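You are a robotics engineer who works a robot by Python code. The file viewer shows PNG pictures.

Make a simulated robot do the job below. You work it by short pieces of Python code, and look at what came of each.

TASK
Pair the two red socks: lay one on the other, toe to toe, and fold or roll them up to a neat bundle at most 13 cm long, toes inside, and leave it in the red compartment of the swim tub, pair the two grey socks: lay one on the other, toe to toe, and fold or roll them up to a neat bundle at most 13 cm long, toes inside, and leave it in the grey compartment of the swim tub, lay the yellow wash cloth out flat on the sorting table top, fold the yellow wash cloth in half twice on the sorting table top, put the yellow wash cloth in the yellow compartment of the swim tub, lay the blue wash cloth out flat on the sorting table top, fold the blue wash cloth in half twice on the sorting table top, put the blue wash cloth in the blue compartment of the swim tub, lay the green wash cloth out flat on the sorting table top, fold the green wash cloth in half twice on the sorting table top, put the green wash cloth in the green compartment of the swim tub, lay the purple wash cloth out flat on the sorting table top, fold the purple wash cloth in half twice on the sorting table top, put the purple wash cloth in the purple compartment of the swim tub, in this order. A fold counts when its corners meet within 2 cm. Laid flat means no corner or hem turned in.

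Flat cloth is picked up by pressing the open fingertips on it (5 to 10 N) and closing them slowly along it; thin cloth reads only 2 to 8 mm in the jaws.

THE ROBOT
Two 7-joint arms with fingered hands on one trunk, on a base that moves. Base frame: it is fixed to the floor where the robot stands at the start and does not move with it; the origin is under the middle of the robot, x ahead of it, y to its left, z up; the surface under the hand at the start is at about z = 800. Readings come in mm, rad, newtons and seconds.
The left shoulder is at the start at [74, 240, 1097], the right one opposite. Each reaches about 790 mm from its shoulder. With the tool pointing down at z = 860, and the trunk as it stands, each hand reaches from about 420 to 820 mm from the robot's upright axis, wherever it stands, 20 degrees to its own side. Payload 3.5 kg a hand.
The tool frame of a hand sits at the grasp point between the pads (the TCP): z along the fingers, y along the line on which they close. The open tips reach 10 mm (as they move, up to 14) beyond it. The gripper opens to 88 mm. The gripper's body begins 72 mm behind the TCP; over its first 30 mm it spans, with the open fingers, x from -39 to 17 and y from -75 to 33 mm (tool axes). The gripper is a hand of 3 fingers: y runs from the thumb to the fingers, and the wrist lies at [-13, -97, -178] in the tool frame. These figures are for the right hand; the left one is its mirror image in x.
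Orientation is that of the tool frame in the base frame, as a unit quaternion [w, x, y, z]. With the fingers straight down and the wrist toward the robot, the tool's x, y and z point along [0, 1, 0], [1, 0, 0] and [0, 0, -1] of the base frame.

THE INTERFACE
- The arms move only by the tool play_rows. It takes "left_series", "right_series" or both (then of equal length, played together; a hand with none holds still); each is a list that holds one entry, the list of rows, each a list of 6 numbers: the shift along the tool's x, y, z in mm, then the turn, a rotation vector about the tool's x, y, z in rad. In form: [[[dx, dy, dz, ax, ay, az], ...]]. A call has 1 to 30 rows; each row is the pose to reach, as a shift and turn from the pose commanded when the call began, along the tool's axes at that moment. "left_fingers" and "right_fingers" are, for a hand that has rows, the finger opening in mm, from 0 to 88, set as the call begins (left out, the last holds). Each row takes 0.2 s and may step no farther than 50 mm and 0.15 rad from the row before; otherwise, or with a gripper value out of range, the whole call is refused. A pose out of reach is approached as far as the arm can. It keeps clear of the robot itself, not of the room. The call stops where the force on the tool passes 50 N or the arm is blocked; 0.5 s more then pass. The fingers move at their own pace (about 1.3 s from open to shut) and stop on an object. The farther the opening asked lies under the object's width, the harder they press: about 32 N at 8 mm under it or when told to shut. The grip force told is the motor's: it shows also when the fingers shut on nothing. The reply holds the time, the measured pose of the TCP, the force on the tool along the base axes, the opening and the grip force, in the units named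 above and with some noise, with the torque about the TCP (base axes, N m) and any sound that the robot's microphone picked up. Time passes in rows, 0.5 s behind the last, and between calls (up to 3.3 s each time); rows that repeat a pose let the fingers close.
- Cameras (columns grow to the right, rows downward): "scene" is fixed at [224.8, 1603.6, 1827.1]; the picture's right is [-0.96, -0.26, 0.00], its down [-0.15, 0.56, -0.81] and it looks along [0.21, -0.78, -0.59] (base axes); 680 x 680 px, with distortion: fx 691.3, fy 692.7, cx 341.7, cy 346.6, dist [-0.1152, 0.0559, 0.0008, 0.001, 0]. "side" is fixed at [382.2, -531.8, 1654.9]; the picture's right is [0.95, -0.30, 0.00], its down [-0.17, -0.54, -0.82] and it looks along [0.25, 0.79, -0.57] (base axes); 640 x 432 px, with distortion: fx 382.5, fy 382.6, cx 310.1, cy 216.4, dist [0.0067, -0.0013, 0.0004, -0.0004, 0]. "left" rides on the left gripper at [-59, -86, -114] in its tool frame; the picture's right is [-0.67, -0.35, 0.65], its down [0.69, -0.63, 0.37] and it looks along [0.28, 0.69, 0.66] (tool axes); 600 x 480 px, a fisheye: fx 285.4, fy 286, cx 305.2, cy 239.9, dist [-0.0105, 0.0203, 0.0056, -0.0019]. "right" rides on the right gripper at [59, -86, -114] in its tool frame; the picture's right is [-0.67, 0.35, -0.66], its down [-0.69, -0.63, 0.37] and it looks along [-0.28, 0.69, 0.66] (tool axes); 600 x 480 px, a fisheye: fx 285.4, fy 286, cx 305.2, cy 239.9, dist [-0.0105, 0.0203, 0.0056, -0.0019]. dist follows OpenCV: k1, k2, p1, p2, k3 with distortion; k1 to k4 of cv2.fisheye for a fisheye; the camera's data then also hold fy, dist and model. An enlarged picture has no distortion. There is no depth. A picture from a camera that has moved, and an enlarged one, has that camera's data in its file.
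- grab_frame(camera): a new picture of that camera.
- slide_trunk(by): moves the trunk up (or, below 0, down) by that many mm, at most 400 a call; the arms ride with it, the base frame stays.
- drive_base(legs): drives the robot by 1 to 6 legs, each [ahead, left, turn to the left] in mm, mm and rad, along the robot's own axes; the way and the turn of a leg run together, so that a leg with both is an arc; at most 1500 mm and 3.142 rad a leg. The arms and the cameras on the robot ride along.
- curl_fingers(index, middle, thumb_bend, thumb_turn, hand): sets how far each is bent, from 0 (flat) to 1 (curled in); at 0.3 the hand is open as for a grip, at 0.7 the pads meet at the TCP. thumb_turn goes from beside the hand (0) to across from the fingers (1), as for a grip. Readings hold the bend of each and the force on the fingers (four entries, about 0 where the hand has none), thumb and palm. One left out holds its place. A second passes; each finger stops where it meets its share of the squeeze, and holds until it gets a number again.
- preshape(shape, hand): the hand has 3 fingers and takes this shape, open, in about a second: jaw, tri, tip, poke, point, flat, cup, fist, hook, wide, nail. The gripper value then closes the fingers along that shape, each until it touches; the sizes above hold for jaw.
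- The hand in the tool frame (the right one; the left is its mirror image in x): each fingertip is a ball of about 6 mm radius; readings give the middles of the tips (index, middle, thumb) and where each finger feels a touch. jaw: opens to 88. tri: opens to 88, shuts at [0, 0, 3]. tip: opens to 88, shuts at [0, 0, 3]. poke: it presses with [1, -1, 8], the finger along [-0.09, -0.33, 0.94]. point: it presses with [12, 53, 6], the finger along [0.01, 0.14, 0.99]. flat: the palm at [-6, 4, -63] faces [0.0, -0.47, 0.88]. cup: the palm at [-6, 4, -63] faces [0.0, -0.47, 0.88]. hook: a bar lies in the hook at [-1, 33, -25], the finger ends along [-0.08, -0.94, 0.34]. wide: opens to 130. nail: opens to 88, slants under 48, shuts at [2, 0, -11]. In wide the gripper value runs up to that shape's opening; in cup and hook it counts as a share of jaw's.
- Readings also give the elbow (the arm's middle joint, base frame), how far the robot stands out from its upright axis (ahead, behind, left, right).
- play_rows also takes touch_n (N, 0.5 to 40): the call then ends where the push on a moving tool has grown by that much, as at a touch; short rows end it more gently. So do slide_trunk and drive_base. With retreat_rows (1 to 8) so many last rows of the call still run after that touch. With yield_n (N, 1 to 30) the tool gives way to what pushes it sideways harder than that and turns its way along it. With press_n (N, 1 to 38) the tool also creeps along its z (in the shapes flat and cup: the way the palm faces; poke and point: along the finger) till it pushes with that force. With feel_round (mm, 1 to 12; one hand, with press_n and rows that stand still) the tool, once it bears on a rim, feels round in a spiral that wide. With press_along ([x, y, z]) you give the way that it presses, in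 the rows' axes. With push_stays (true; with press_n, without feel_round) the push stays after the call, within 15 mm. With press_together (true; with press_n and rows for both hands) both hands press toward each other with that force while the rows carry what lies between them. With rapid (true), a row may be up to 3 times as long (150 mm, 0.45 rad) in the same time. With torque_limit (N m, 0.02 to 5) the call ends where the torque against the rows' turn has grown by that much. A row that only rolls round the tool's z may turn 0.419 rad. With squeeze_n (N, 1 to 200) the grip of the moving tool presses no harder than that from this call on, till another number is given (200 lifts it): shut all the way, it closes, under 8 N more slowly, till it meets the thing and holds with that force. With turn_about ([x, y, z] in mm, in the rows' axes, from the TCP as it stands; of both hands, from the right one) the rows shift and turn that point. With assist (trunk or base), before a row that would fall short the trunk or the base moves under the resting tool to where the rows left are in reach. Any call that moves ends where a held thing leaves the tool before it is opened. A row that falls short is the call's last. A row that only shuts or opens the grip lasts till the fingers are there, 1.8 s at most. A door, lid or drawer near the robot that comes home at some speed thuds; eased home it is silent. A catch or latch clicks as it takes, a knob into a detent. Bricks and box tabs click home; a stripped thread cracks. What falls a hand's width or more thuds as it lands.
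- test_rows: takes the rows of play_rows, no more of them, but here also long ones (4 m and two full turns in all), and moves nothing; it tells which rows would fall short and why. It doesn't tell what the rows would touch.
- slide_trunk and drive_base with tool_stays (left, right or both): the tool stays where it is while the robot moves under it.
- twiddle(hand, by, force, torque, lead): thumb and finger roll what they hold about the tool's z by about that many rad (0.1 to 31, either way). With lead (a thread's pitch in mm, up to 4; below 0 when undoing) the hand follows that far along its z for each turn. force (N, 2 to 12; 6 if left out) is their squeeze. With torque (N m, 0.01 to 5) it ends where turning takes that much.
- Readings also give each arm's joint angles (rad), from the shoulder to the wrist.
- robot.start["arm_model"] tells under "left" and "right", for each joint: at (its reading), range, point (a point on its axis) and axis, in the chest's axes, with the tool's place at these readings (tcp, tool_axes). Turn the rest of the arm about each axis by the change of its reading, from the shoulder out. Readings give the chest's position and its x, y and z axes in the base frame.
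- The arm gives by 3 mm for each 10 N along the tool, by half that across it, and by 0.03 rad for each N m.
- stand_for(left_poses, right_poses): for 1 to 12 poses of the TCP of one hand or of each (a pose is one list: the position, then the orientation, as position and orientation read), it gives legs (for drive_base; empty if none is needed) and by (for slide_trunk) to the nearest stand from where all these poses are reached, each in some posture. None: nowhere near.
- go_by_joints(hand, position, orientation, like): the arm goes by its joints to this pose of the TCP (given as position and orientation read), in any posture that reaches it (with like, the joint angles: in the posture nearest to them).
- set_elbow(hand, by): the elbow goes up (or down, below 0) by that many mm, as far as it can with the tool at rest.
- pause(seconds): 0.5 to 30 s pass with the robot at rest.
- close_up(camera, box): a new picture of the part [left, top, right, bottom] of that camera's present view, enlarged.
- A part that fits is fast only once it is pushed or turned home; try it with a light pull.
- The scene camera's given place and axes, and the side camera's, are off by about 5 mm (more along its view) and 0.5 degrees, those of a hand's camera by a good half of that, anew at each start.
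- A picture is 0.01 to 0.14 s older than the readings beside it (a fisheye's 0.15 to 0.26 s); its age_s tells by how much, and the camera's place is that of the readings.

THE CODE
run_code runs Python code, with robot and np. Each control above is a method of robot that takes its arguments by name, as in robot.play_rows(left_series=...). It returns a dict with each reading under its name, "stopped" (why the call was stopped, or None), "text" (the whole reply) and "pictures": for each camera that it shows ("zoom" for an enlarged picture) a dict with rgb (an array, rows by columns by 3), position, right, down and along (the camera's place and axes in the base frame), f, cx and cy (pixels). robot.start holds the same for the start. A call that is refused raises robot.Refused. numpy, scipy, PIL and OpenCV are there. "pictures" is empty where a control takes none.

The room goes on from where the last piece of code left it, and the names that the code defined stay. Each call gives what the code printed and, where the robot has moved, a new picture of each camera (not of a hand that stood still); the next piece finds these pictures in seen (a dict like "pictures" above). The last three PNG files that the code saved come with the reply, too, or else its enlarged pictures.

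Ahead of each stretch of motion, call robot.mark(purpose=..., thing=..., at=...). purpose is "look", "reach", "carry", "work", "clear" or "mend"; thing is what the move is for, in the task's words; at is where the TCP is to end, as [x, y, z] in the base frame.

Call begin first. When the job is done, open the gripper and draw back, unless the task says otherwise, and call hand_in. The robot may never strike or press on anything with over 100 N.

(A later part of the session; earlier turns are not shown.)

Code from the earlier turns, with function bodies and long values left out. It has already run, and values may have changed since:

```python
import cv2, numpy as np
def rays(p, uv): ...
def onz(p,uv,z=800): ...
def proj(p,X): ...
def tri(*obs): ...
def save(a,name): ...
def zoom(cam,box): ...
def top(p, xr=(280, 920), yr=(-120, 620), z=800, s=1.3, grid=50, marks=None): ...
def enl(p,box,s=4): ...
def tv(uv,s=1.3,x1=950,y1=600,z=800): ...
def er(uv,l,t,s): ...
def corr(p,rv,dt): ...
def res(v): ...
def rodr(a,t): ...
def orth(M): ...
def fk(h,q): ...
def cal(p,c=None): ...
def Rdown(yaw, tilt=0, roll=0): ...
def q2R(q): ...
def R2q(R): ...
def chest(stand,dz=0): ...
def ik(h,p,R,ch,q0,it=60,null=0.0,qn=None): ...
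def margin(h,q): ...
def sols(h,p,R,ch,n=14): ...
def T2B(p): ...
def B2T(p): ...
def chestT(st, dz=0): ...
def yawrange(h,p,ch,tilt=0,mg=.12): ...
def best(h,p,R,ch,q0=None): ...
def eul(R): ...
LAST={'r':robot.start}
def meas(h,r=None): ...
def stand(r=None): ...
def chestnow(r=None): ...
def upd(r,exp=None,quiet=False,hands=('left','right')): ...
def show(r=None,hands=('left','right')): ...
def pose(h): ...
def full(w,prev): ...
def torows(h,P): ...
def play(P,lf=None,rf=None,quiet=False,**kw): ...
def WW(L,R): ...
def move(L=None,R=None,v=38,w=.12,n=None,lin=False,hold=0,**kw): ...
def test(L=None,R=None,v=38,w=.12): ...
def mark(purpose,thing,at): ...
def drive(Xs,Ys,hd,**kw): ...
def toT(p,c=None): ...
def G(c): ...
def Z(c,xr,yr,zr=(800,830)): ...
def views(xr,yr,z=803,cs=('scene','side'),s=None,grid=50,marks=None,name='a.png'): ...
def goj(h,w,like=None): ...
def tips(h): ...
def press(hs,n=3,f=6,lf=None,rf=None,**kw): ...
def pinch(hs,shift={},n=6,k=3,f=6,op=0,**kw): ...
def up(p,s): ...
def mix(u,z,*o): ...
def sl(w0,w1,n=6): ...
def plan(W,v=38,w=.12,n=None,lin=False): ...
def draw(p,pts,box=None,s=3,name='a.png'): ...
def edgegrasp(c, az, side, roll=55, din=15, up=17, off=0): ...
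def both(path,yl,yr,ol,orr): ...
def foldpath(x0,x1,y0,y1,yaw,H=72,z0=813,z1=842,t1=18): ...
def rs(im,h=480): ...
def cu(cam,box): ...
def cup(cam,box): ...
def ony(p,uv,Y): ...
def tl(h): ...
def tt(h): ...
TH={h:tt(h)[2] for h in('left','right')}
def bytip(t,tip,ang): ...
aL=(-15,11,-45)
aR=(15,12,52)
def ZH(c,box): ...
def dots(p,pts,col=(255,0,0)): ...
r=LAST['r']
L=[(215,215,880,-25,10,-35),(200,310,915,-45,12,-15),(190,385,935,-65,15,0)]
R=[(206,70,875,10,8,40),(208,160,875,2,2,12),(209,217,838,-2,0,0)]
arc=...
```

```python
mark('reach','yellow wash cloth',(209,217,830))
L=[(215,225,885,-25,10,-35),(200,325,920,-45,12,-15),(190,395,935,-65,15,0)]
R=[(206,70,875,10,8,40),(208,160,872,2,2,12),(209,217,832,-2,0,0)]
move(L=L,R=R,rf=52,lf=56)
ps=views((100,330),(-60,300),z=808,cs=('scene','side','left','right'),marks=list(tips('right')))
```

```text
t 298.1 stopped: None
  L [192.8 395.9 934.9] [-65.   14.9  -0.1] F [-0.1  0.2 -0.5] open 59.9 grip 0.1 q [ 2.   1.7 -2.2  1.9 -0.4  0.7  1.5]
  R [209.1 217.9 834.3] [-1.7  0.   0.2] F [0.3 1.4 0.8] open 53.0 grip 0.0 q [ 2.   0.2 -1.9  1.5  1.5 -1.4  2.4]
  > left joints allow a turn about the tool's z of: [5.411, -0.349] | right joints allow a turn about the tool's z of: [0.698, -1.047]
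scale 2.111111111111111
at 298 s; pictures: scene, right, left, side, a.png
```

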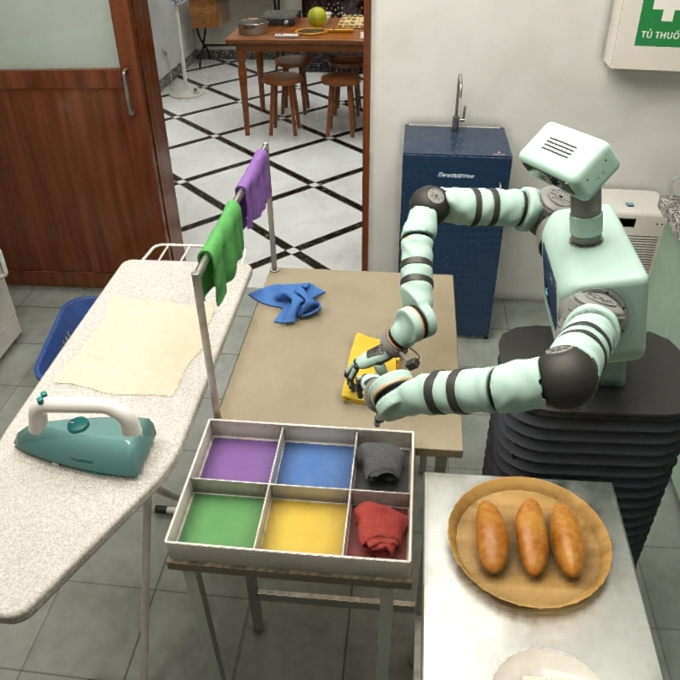

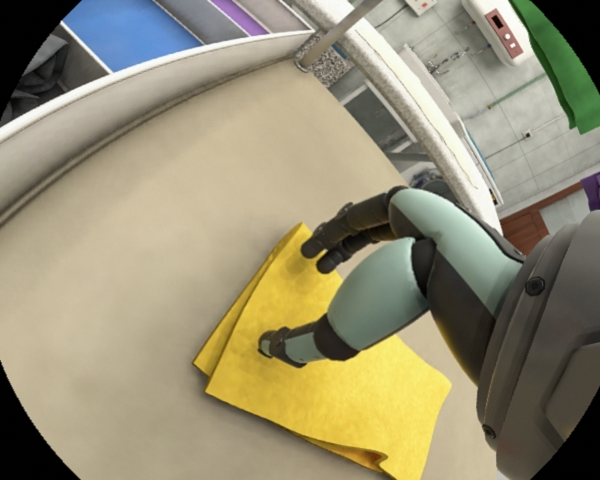

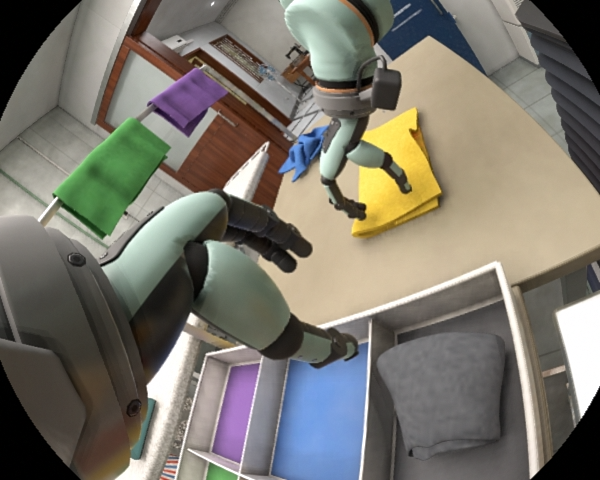

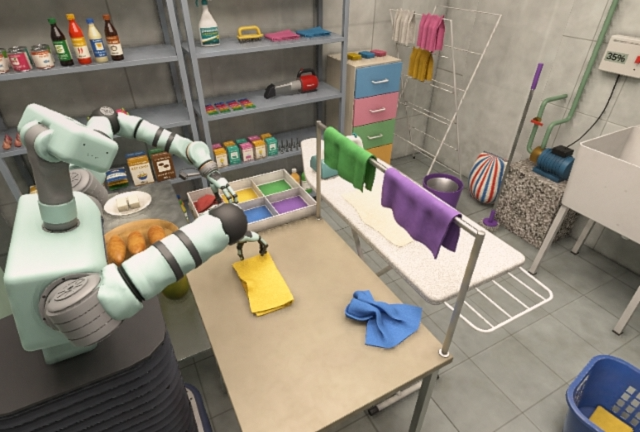

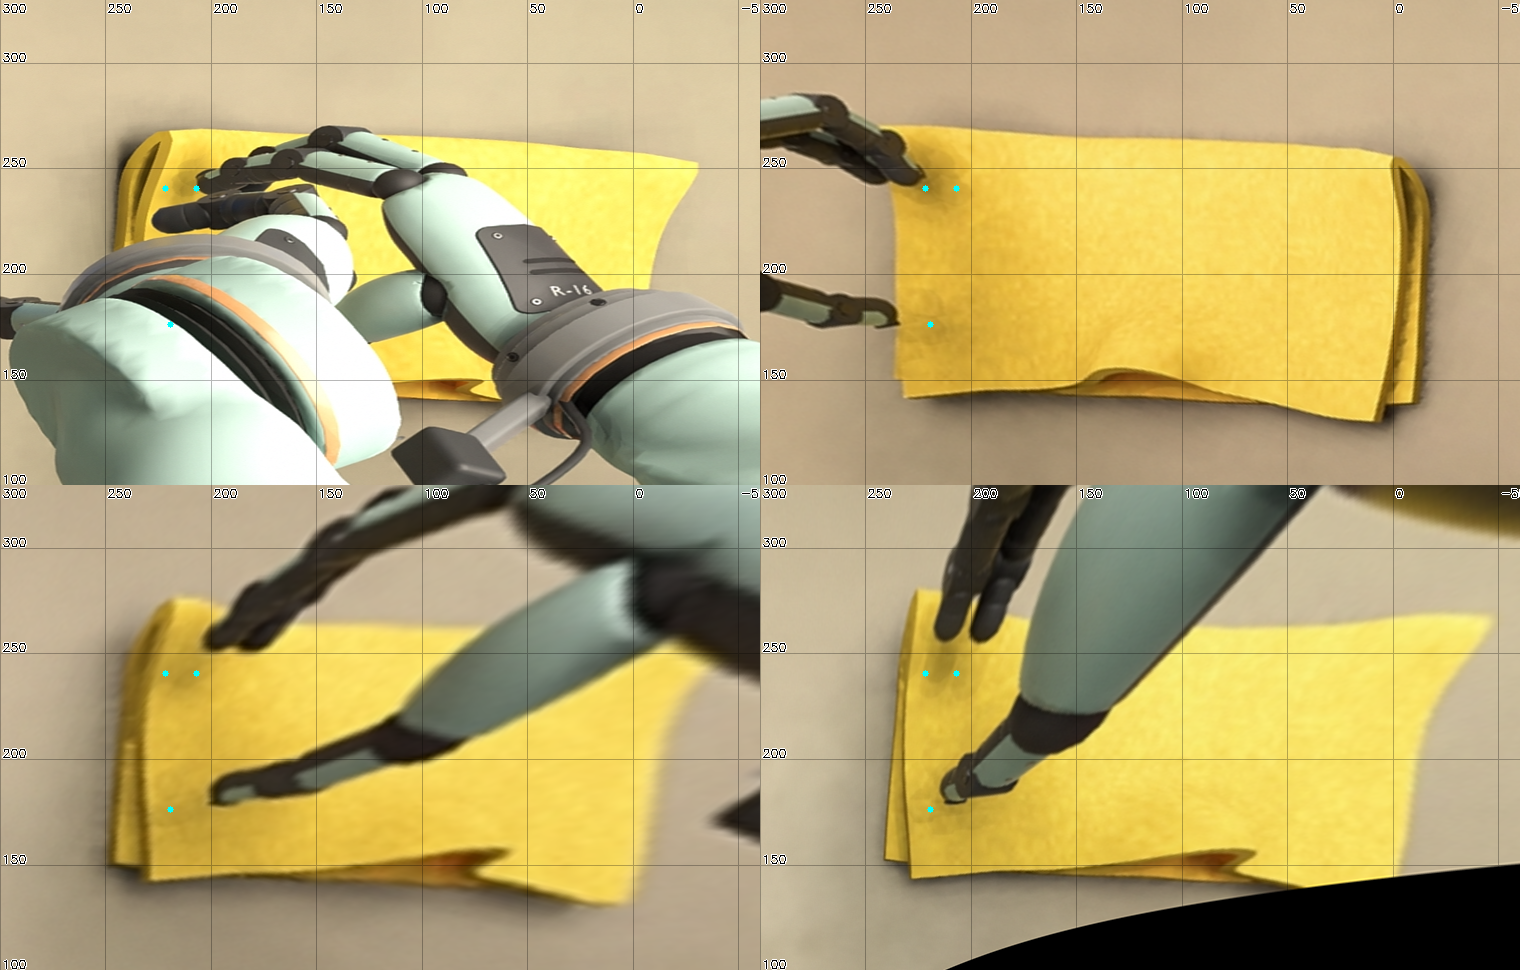

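```python
move(R=[(208,215,819)],v=8,quiet=True)
press(['right'],n=4,f=8,quiet=True);print(meas('right')[0])
pinch(['right'],n=8,f=8)
print(tt('right'))
a=ZH('left',[320,150,460,270]);b=ZH('right',[170,190,370,390])
save(np.concatenate([rs(a['rgb'],600),rs(b['rgb'],600)],1),'a.png')
```

```text
[209.3 214.3 815.5]
t 302.9 stopped: None
  R [209.4 214.3 817. ] [-1.9  0.3  0.2] F [ 2.6 -0.1  9.8] open 5.3 grip 0.0 q [ 2.   0.2 -1.9  1.5  1.4 -1.3  2.4]
  > right joints allow a turn about the tool's z of: [0.698, -1.047]
[[  5.3   5.6   3. ]
 [ -8.9   8.2   4.5]
 [  0.6 -20.9   4.8]]
at 304 s; pictures: scene, right, side, a.png
```

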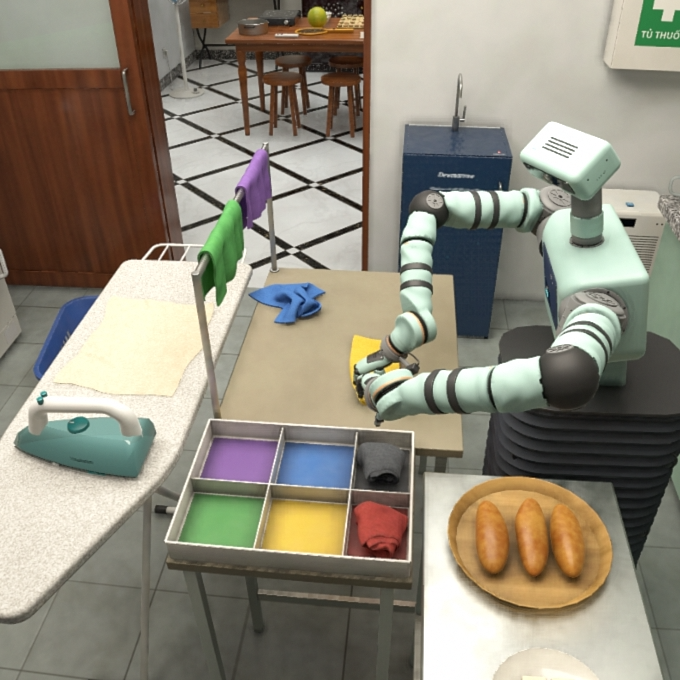

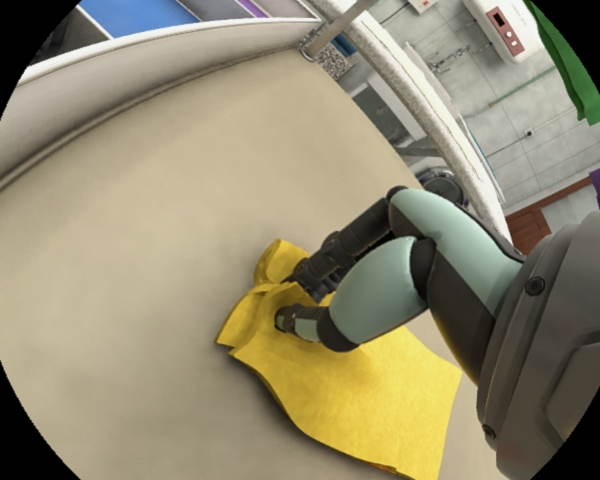

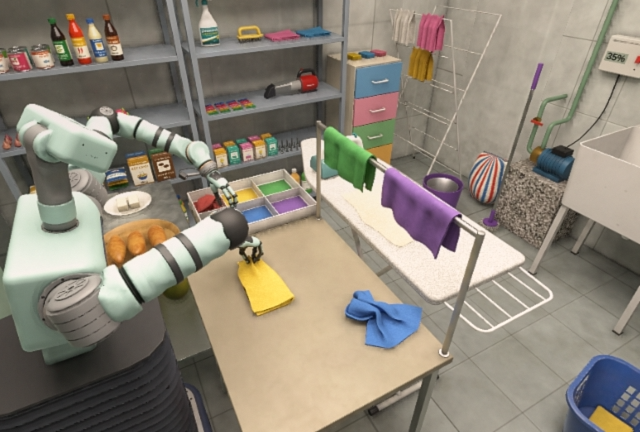

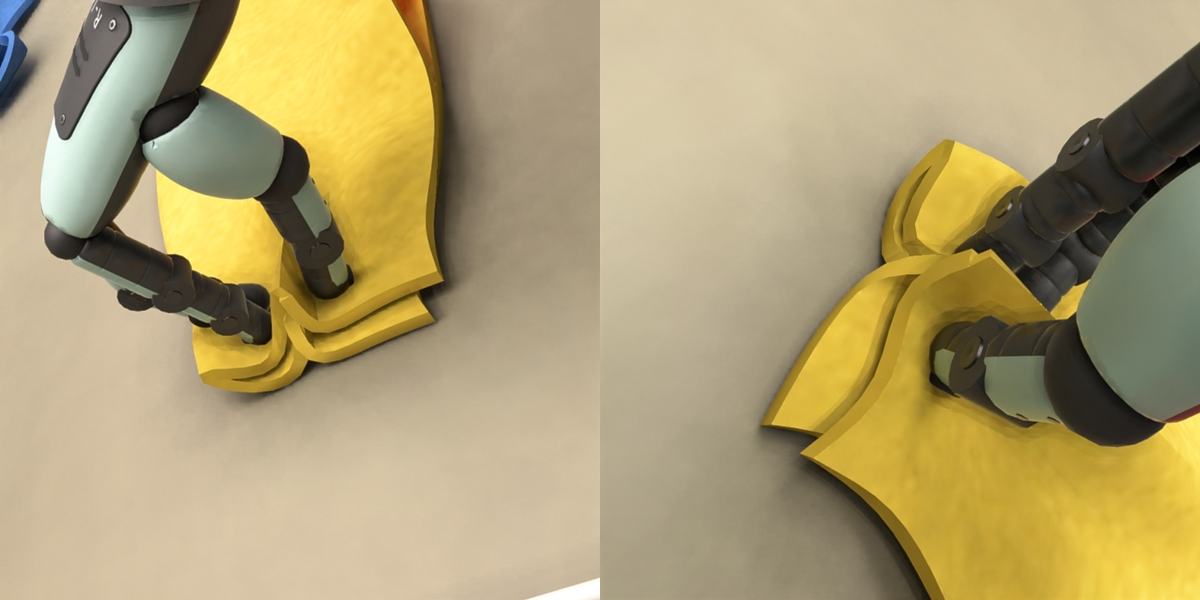

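```python
mark('work','yellow wash cloth',(202,30,845))
p=pose('right');print(p)
P={'right':np.array([[209,214.5,z,-2,0,r_] for z,r_ in((815.5,0),(817,0),(819,0),(823,1),(830,3),(839,6))])}
P['right'][-1,1]=212
play(P,rf=0)
print(tt('right'))
a=ZH('left',[320,130,460,270]);b=ZH('right',[170,190,370,390])
save(np.concatenate([rs(a['rgb'],600),rs(b['rgb'],600)],1),'a.png')
```

```text
[209.2 214.3 813.5  -2.   -0.    0. ]
t 305.5 stopped: None
  R [209.3 211.3 839.3] [-2.3  0.1  5.9] F [-0.3  0.2 -0.2] open 0.1 grip 31.9 q [ 2.   0.3 -1.8  1.6  1.4 -1.3  2.4]
  > right joints allow a turn about the tool's z of: [0.873, -2.793]
[[  6.4   0.2   3. ]
 [ -8.8   0.9   3.6]
 [ -0.4 -16.2   2.5]]
at 306 s; pictures: scene, right, side, a.png
```

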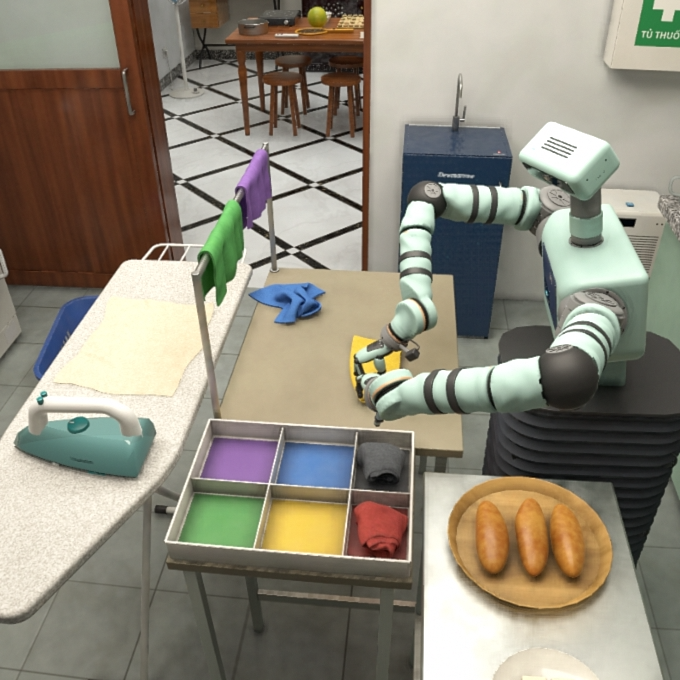

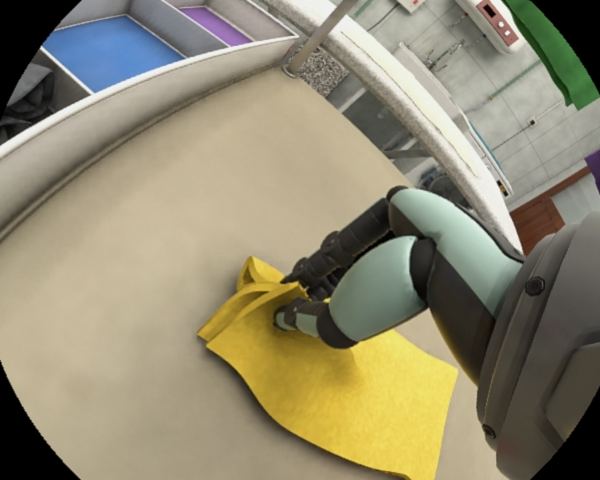

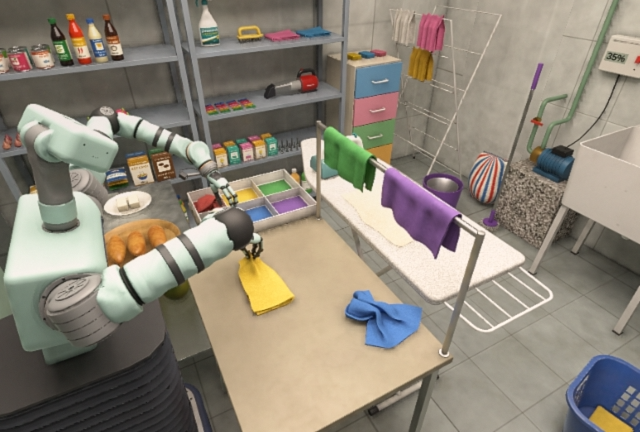

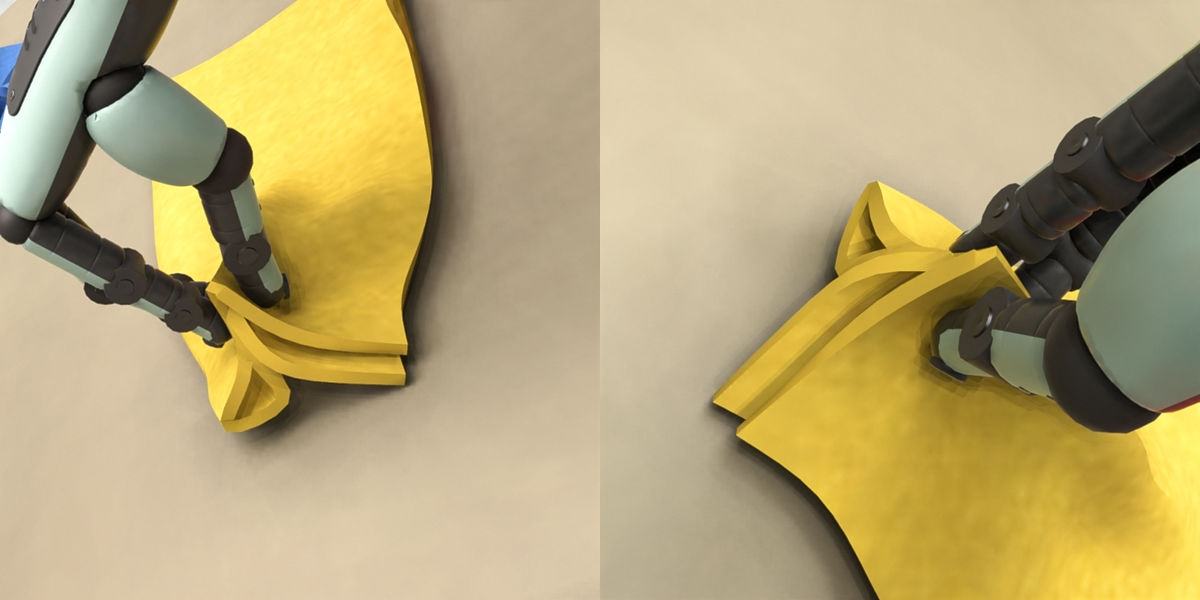

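```python
arc=[(208,195,868,-2,0,16),(207,160,890,-2,0,30),(205,115,894,-2,0,44),(204,75,881,-2,0,56),(203,50,860,-2,0,65)]
move(R=arc,v=20,w=.1)
ps=views((100,330),(-80,260),z=808,cs=('scene','side','left','right'))
```

```text
t 308.5 stopped: None
  R [201.1  50.5 861. ] [-2.   0.2 64.9] F [ 0.5  0.7 -0.3] open 0.1 grip 32.7 q [ 0.9  1.1 -1.1  2.1  0.1 -0.4  2.6]
  > right joints allow a turn about the tool's z of: [2.269, -6.283]
scale 2.235294117647059
at 309 s; pictures: scene, right, side, a.png
```

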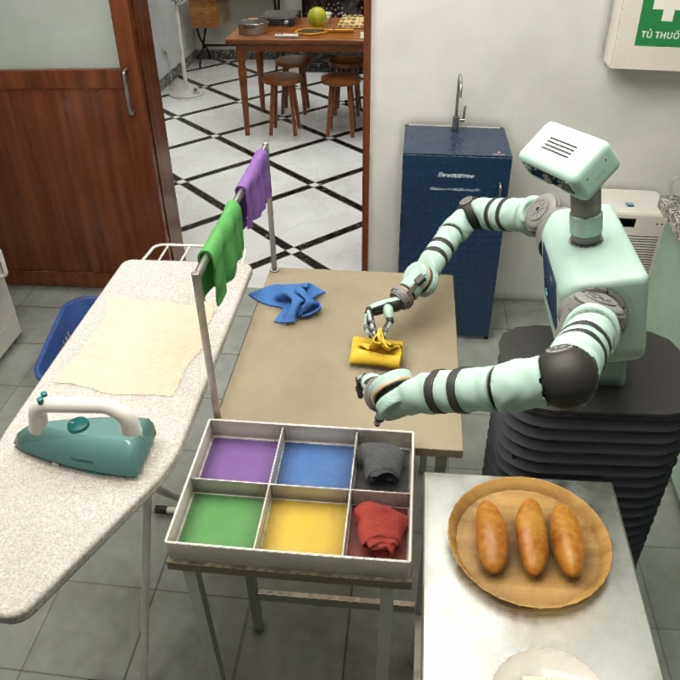

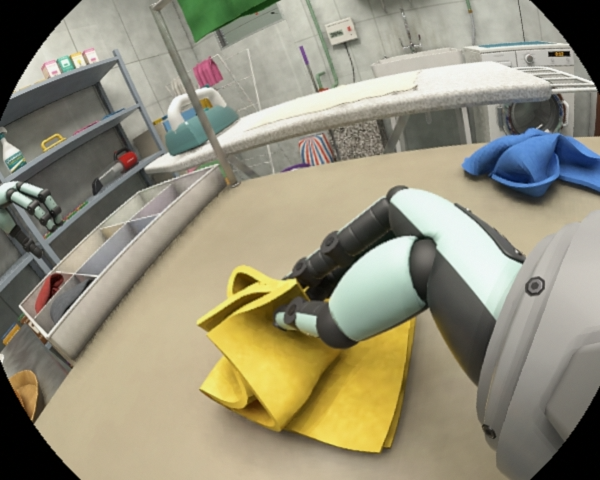

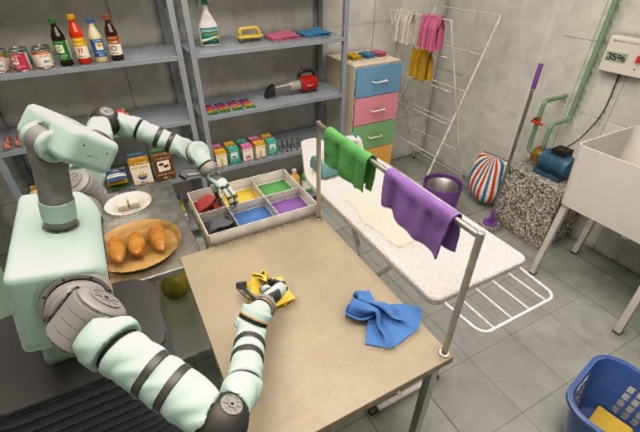

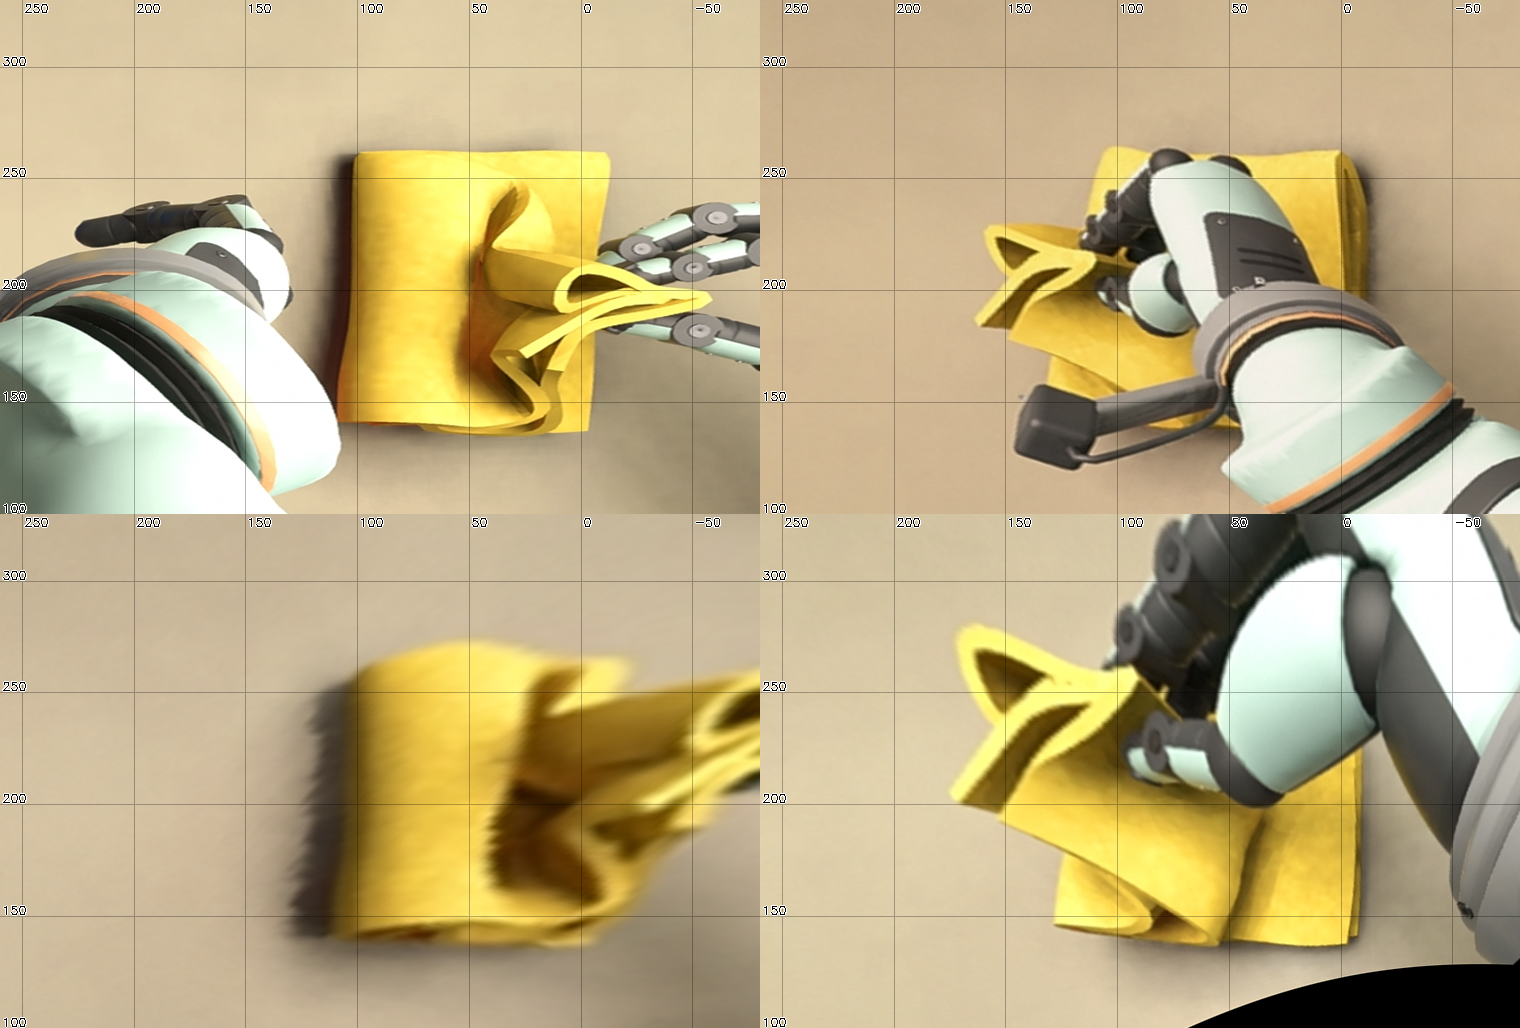

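```python
a=ZH('right',[180,250,420,480]);b=Z('scene',(120,280),(-20,130),(800,890))
save(np.concatenate([rs(a['rgb'],700),rs(b['rgb'],700)],1),'a.png');print(a['rgb'].shape,b['rgb'].shape)
test(R=[(203,40,861,-2,0,80),(203,-10,862,-2,0,78),(203,-60,880,-2,0,60)])
print(B2T(LAST['r']['right_elbow']))
```

```text
(600, 600, 3) (680, 680, 3)
8 rows: every row is in reach
right fingertips at the last pose, as now bent (base frame): [[525.0, 173.0, 882.0], [526.0, 166.0, 869.0], [509.0, 167.0, 877.0]]
[ -39.9 -351.1  999.3]
at 309 s; pictures: scene, side, a.png
```

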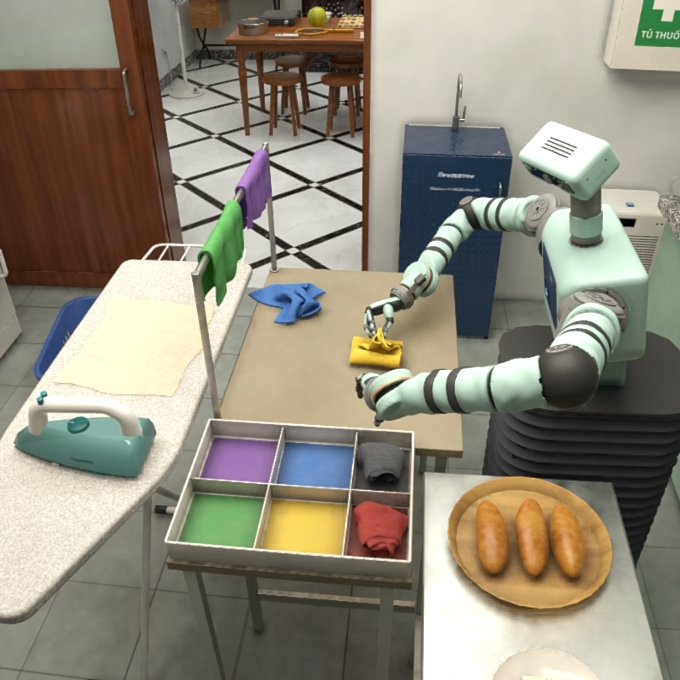

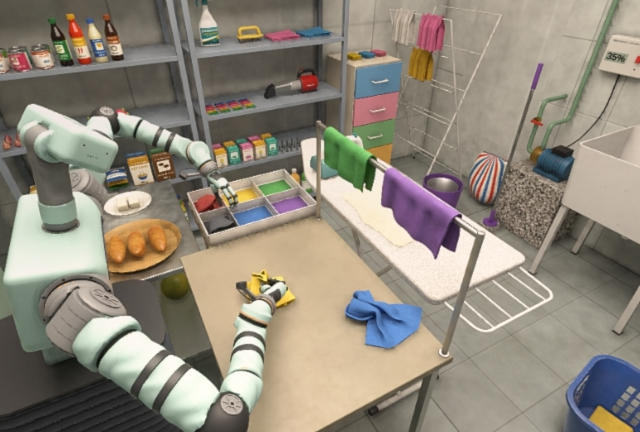

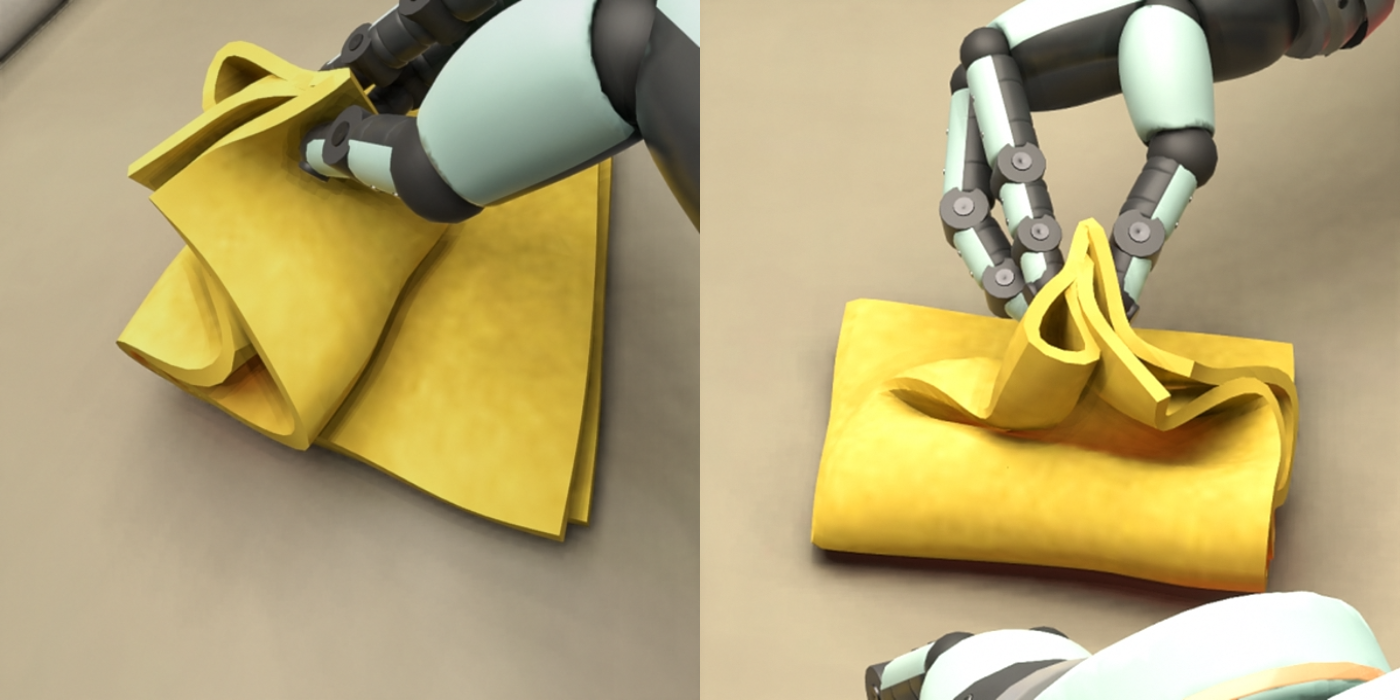

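```python
move(R=[(204,33,861,-2,0,83)],v=8,w=.07)
a=ZH('right',[160,230,420,480]);b=Z('scene',(120,280),(-20,130),(800,890))
save(np.concatenate([rs(a['rgb'],700),rs(b['rgb'],700)],1),'b.png')
ps=views((100,330),(-80,260),z=810,cs=('scene','right'))
```

```text
t 310.8 stopped: None
  R [205.5  32.2 859.1] [-2.2  0.1 83. ] F [-0.  -0.6  0.2] open 0.1 grip 32.4 q [ 0.5  0.9 -0.7  1.9 -0.2  0.   2.5]
  > right joints allow a turn about the tool's z of: [1.047, -6.109]
scale 2.235294117647059
at 313 s; pictures: scene, right, side, b.png, a.png
```

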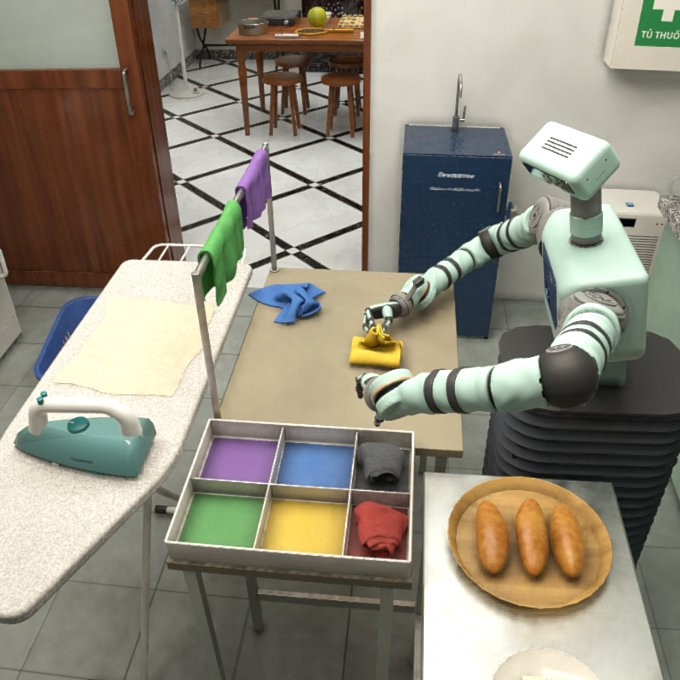

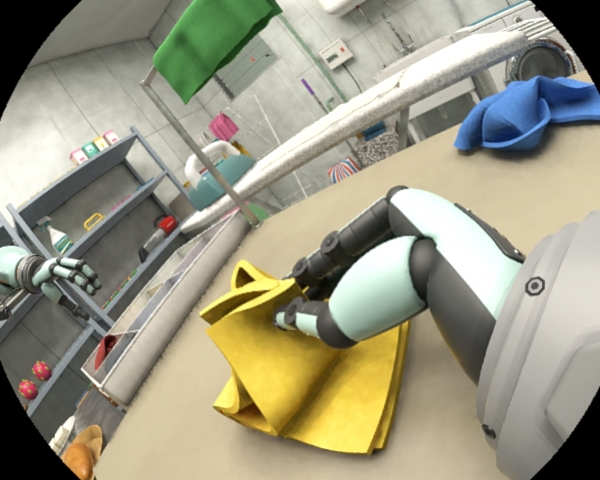

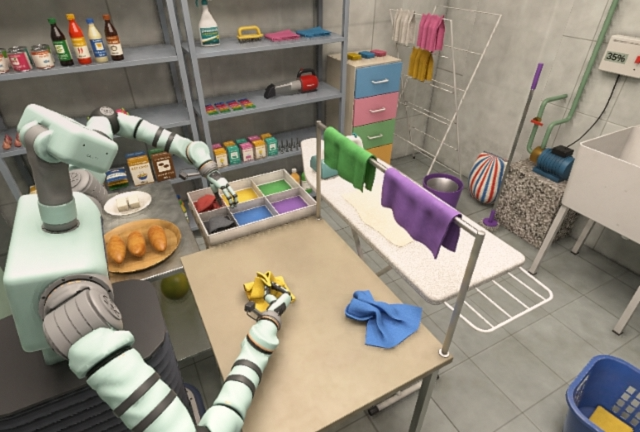

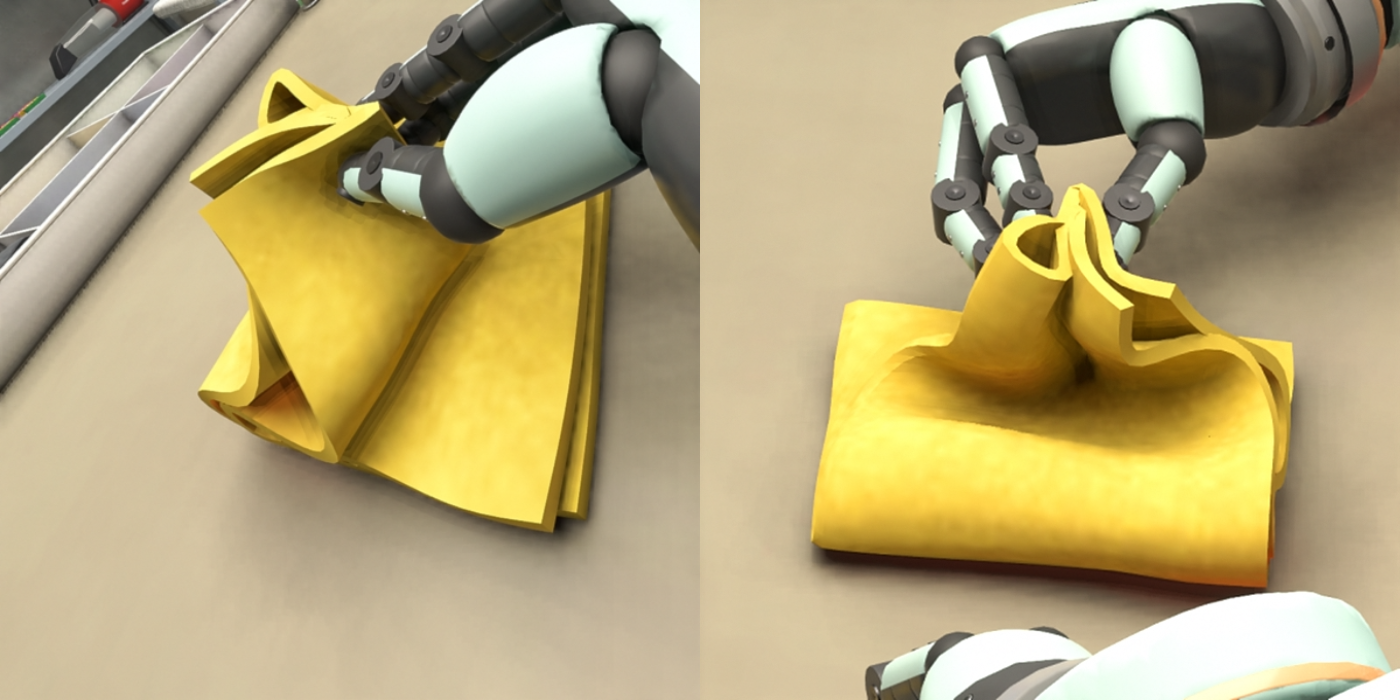

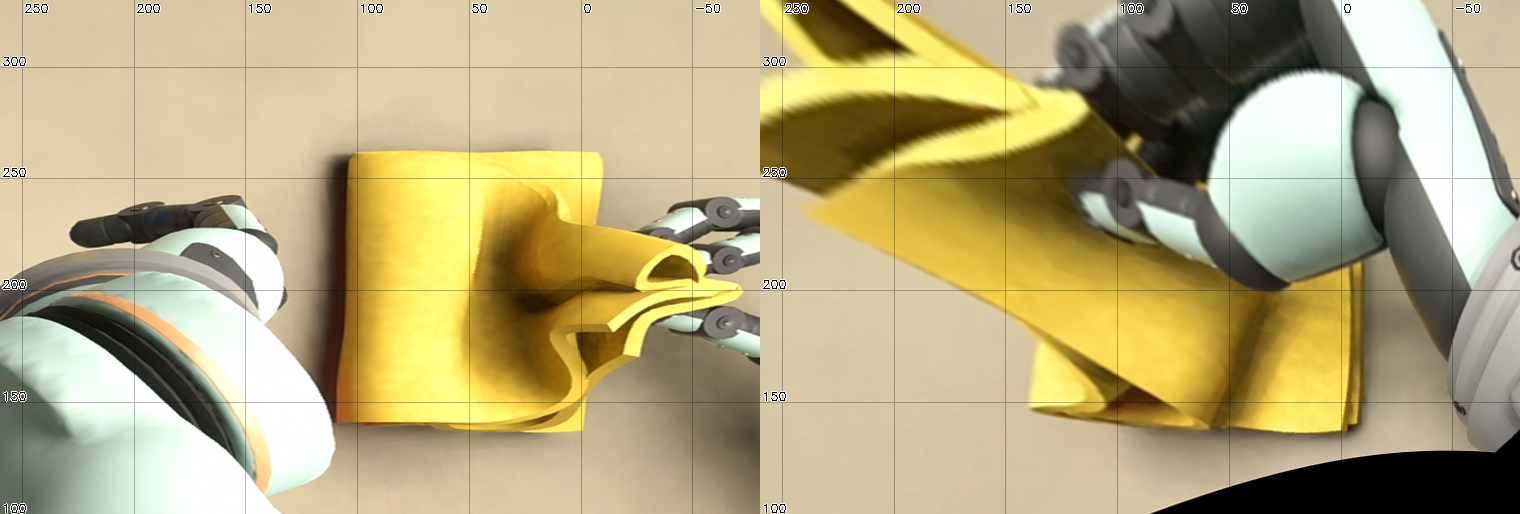

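```python
mark('clear','yellow wash cloth',(205,-70,890))
P={'right':np.array([[204,y,z,-2,0,r_] for y,z,r_ in((29,860,83),(23,859,83),(15,858,82),(4,858,81),(-10,860,79),(-28,866,75),(-48,876,69),(-64,886,63),(-72,892,60))])}
play(P,rf=70)
a=ZH('right',[100,200,400,480]);b=Z('scene',(120,280),(-20,130),(800,850))
save(np.concatenate([rs(a['rgb'],600),rs(b['rgb'],600)],1),'b.png')
ps=views((100,330),(-80,180),z=812,cs=('scene','right'))
```

```text
t 315.1 stopped: None
  R [201.6 -69.2 892.7] [-2.1 -0.1 60.2] F [-0.6  0.3  0.2] open 68.9 grip 0.1 q [ 0.9  1.5 -1.1  2.1 -0.  -0.   2.6]
  > right joints allow a turn about the tool's z of: [0.873, -6.283]
scale 2.923076923076923
at 316 s; pictures: scene, right, side, b.png, a.png
```

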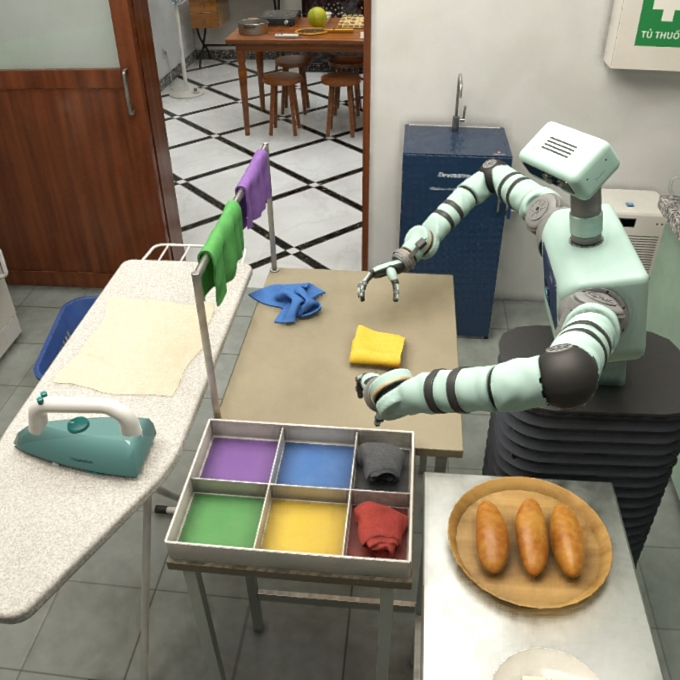

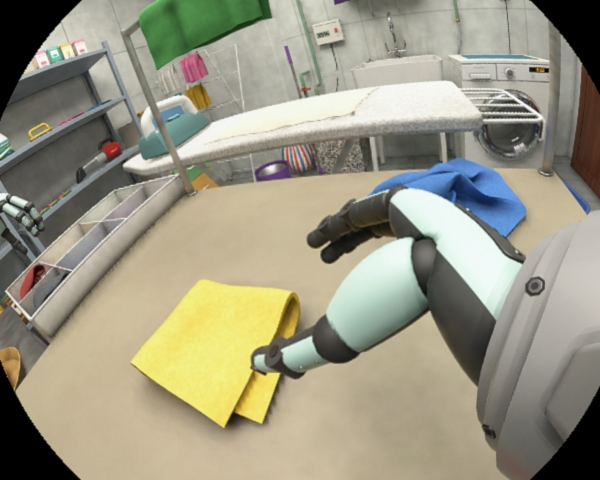

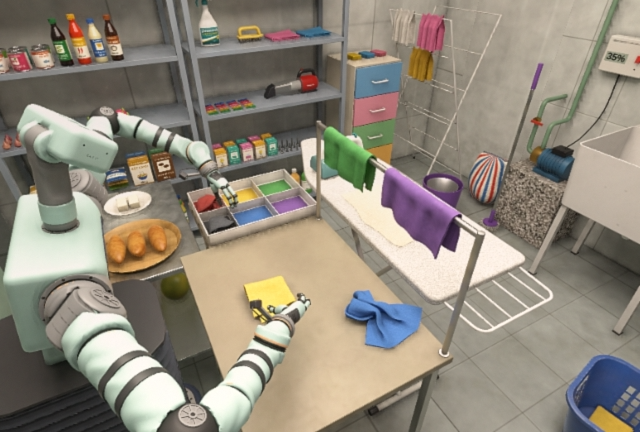

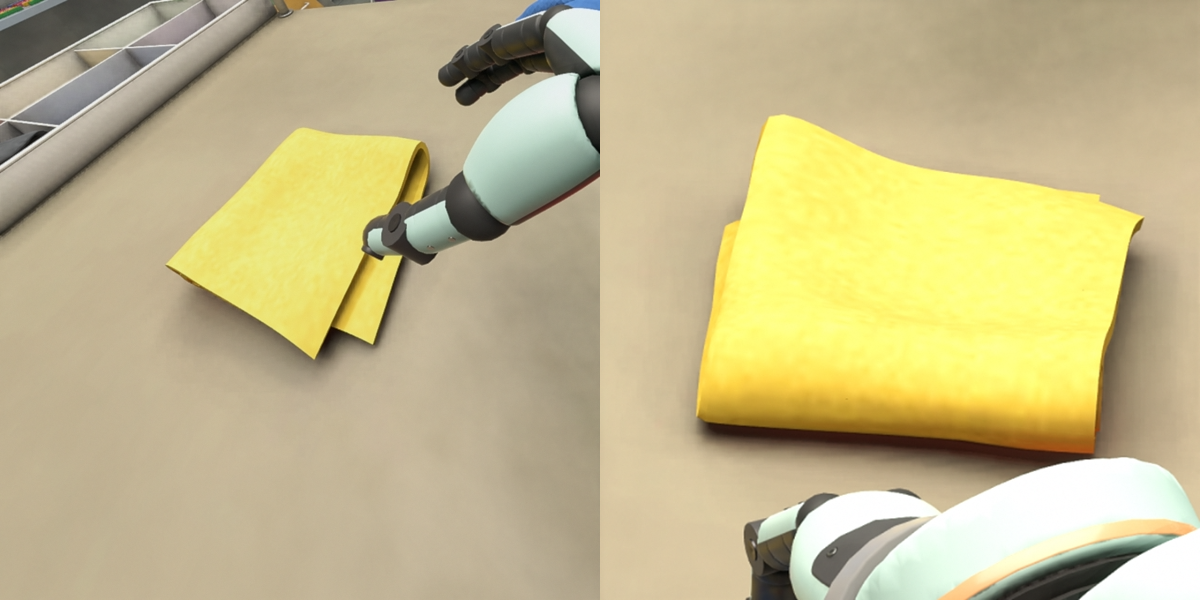

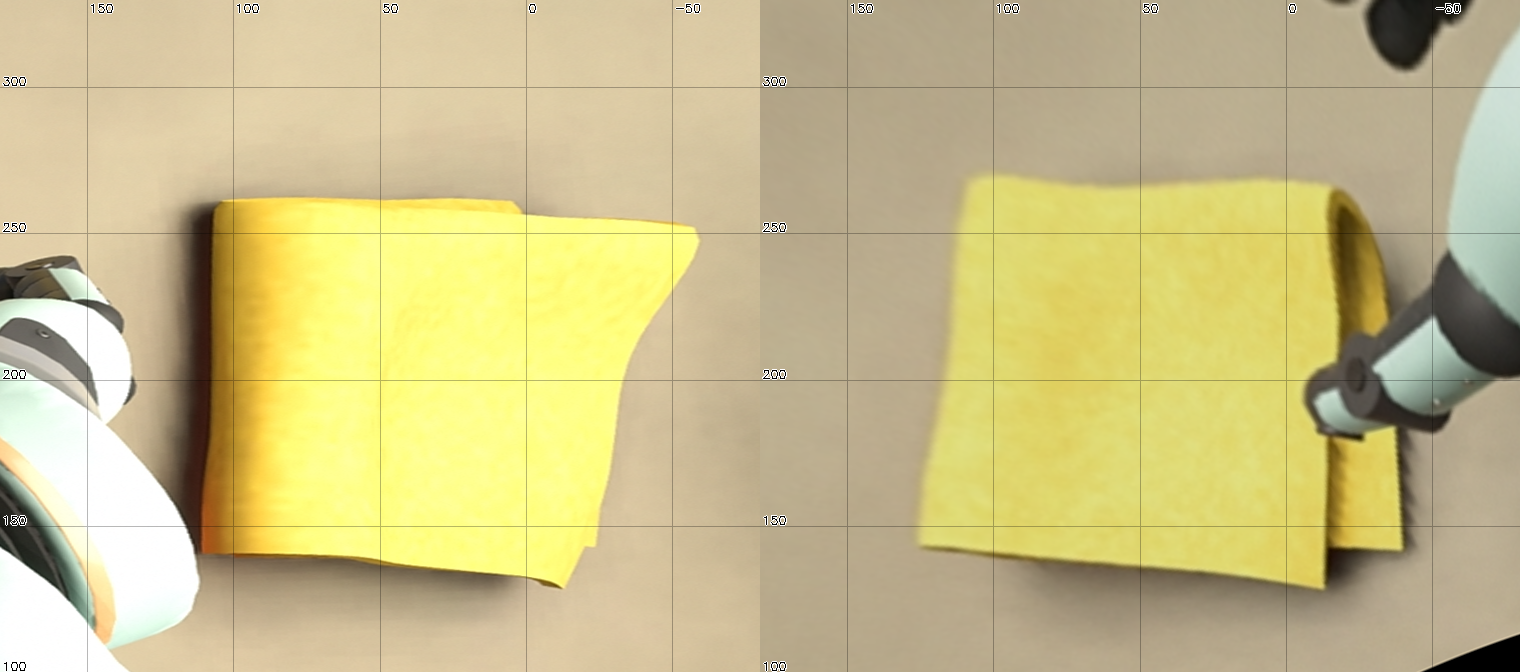

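```python
a=ZH('right',[170,330,310,450]);b=Z('side',(110,280),(-50,120),(800,840));c=ZH('right',[230,260,330,360]);d=Z('scene',(110,180),(-50,130),(800,840))
save(np.concatenate([rs(a['rgb'],600),rs(b['rgb'],600)],1),'a.png');save(np.concatenate([rs(c['rgb'],600),rs(d['rgb'],600)],1),'b.png');print(a['rgb'].shape,b['rgb'].shape,c['rgb'].shape,d['rgb'].shape)
```

```text
(600, 600, 3) (435, 640, 3) (600, 600, 3) (680, 680, 3)
at 316 s; pictures: a.png, b.png
```

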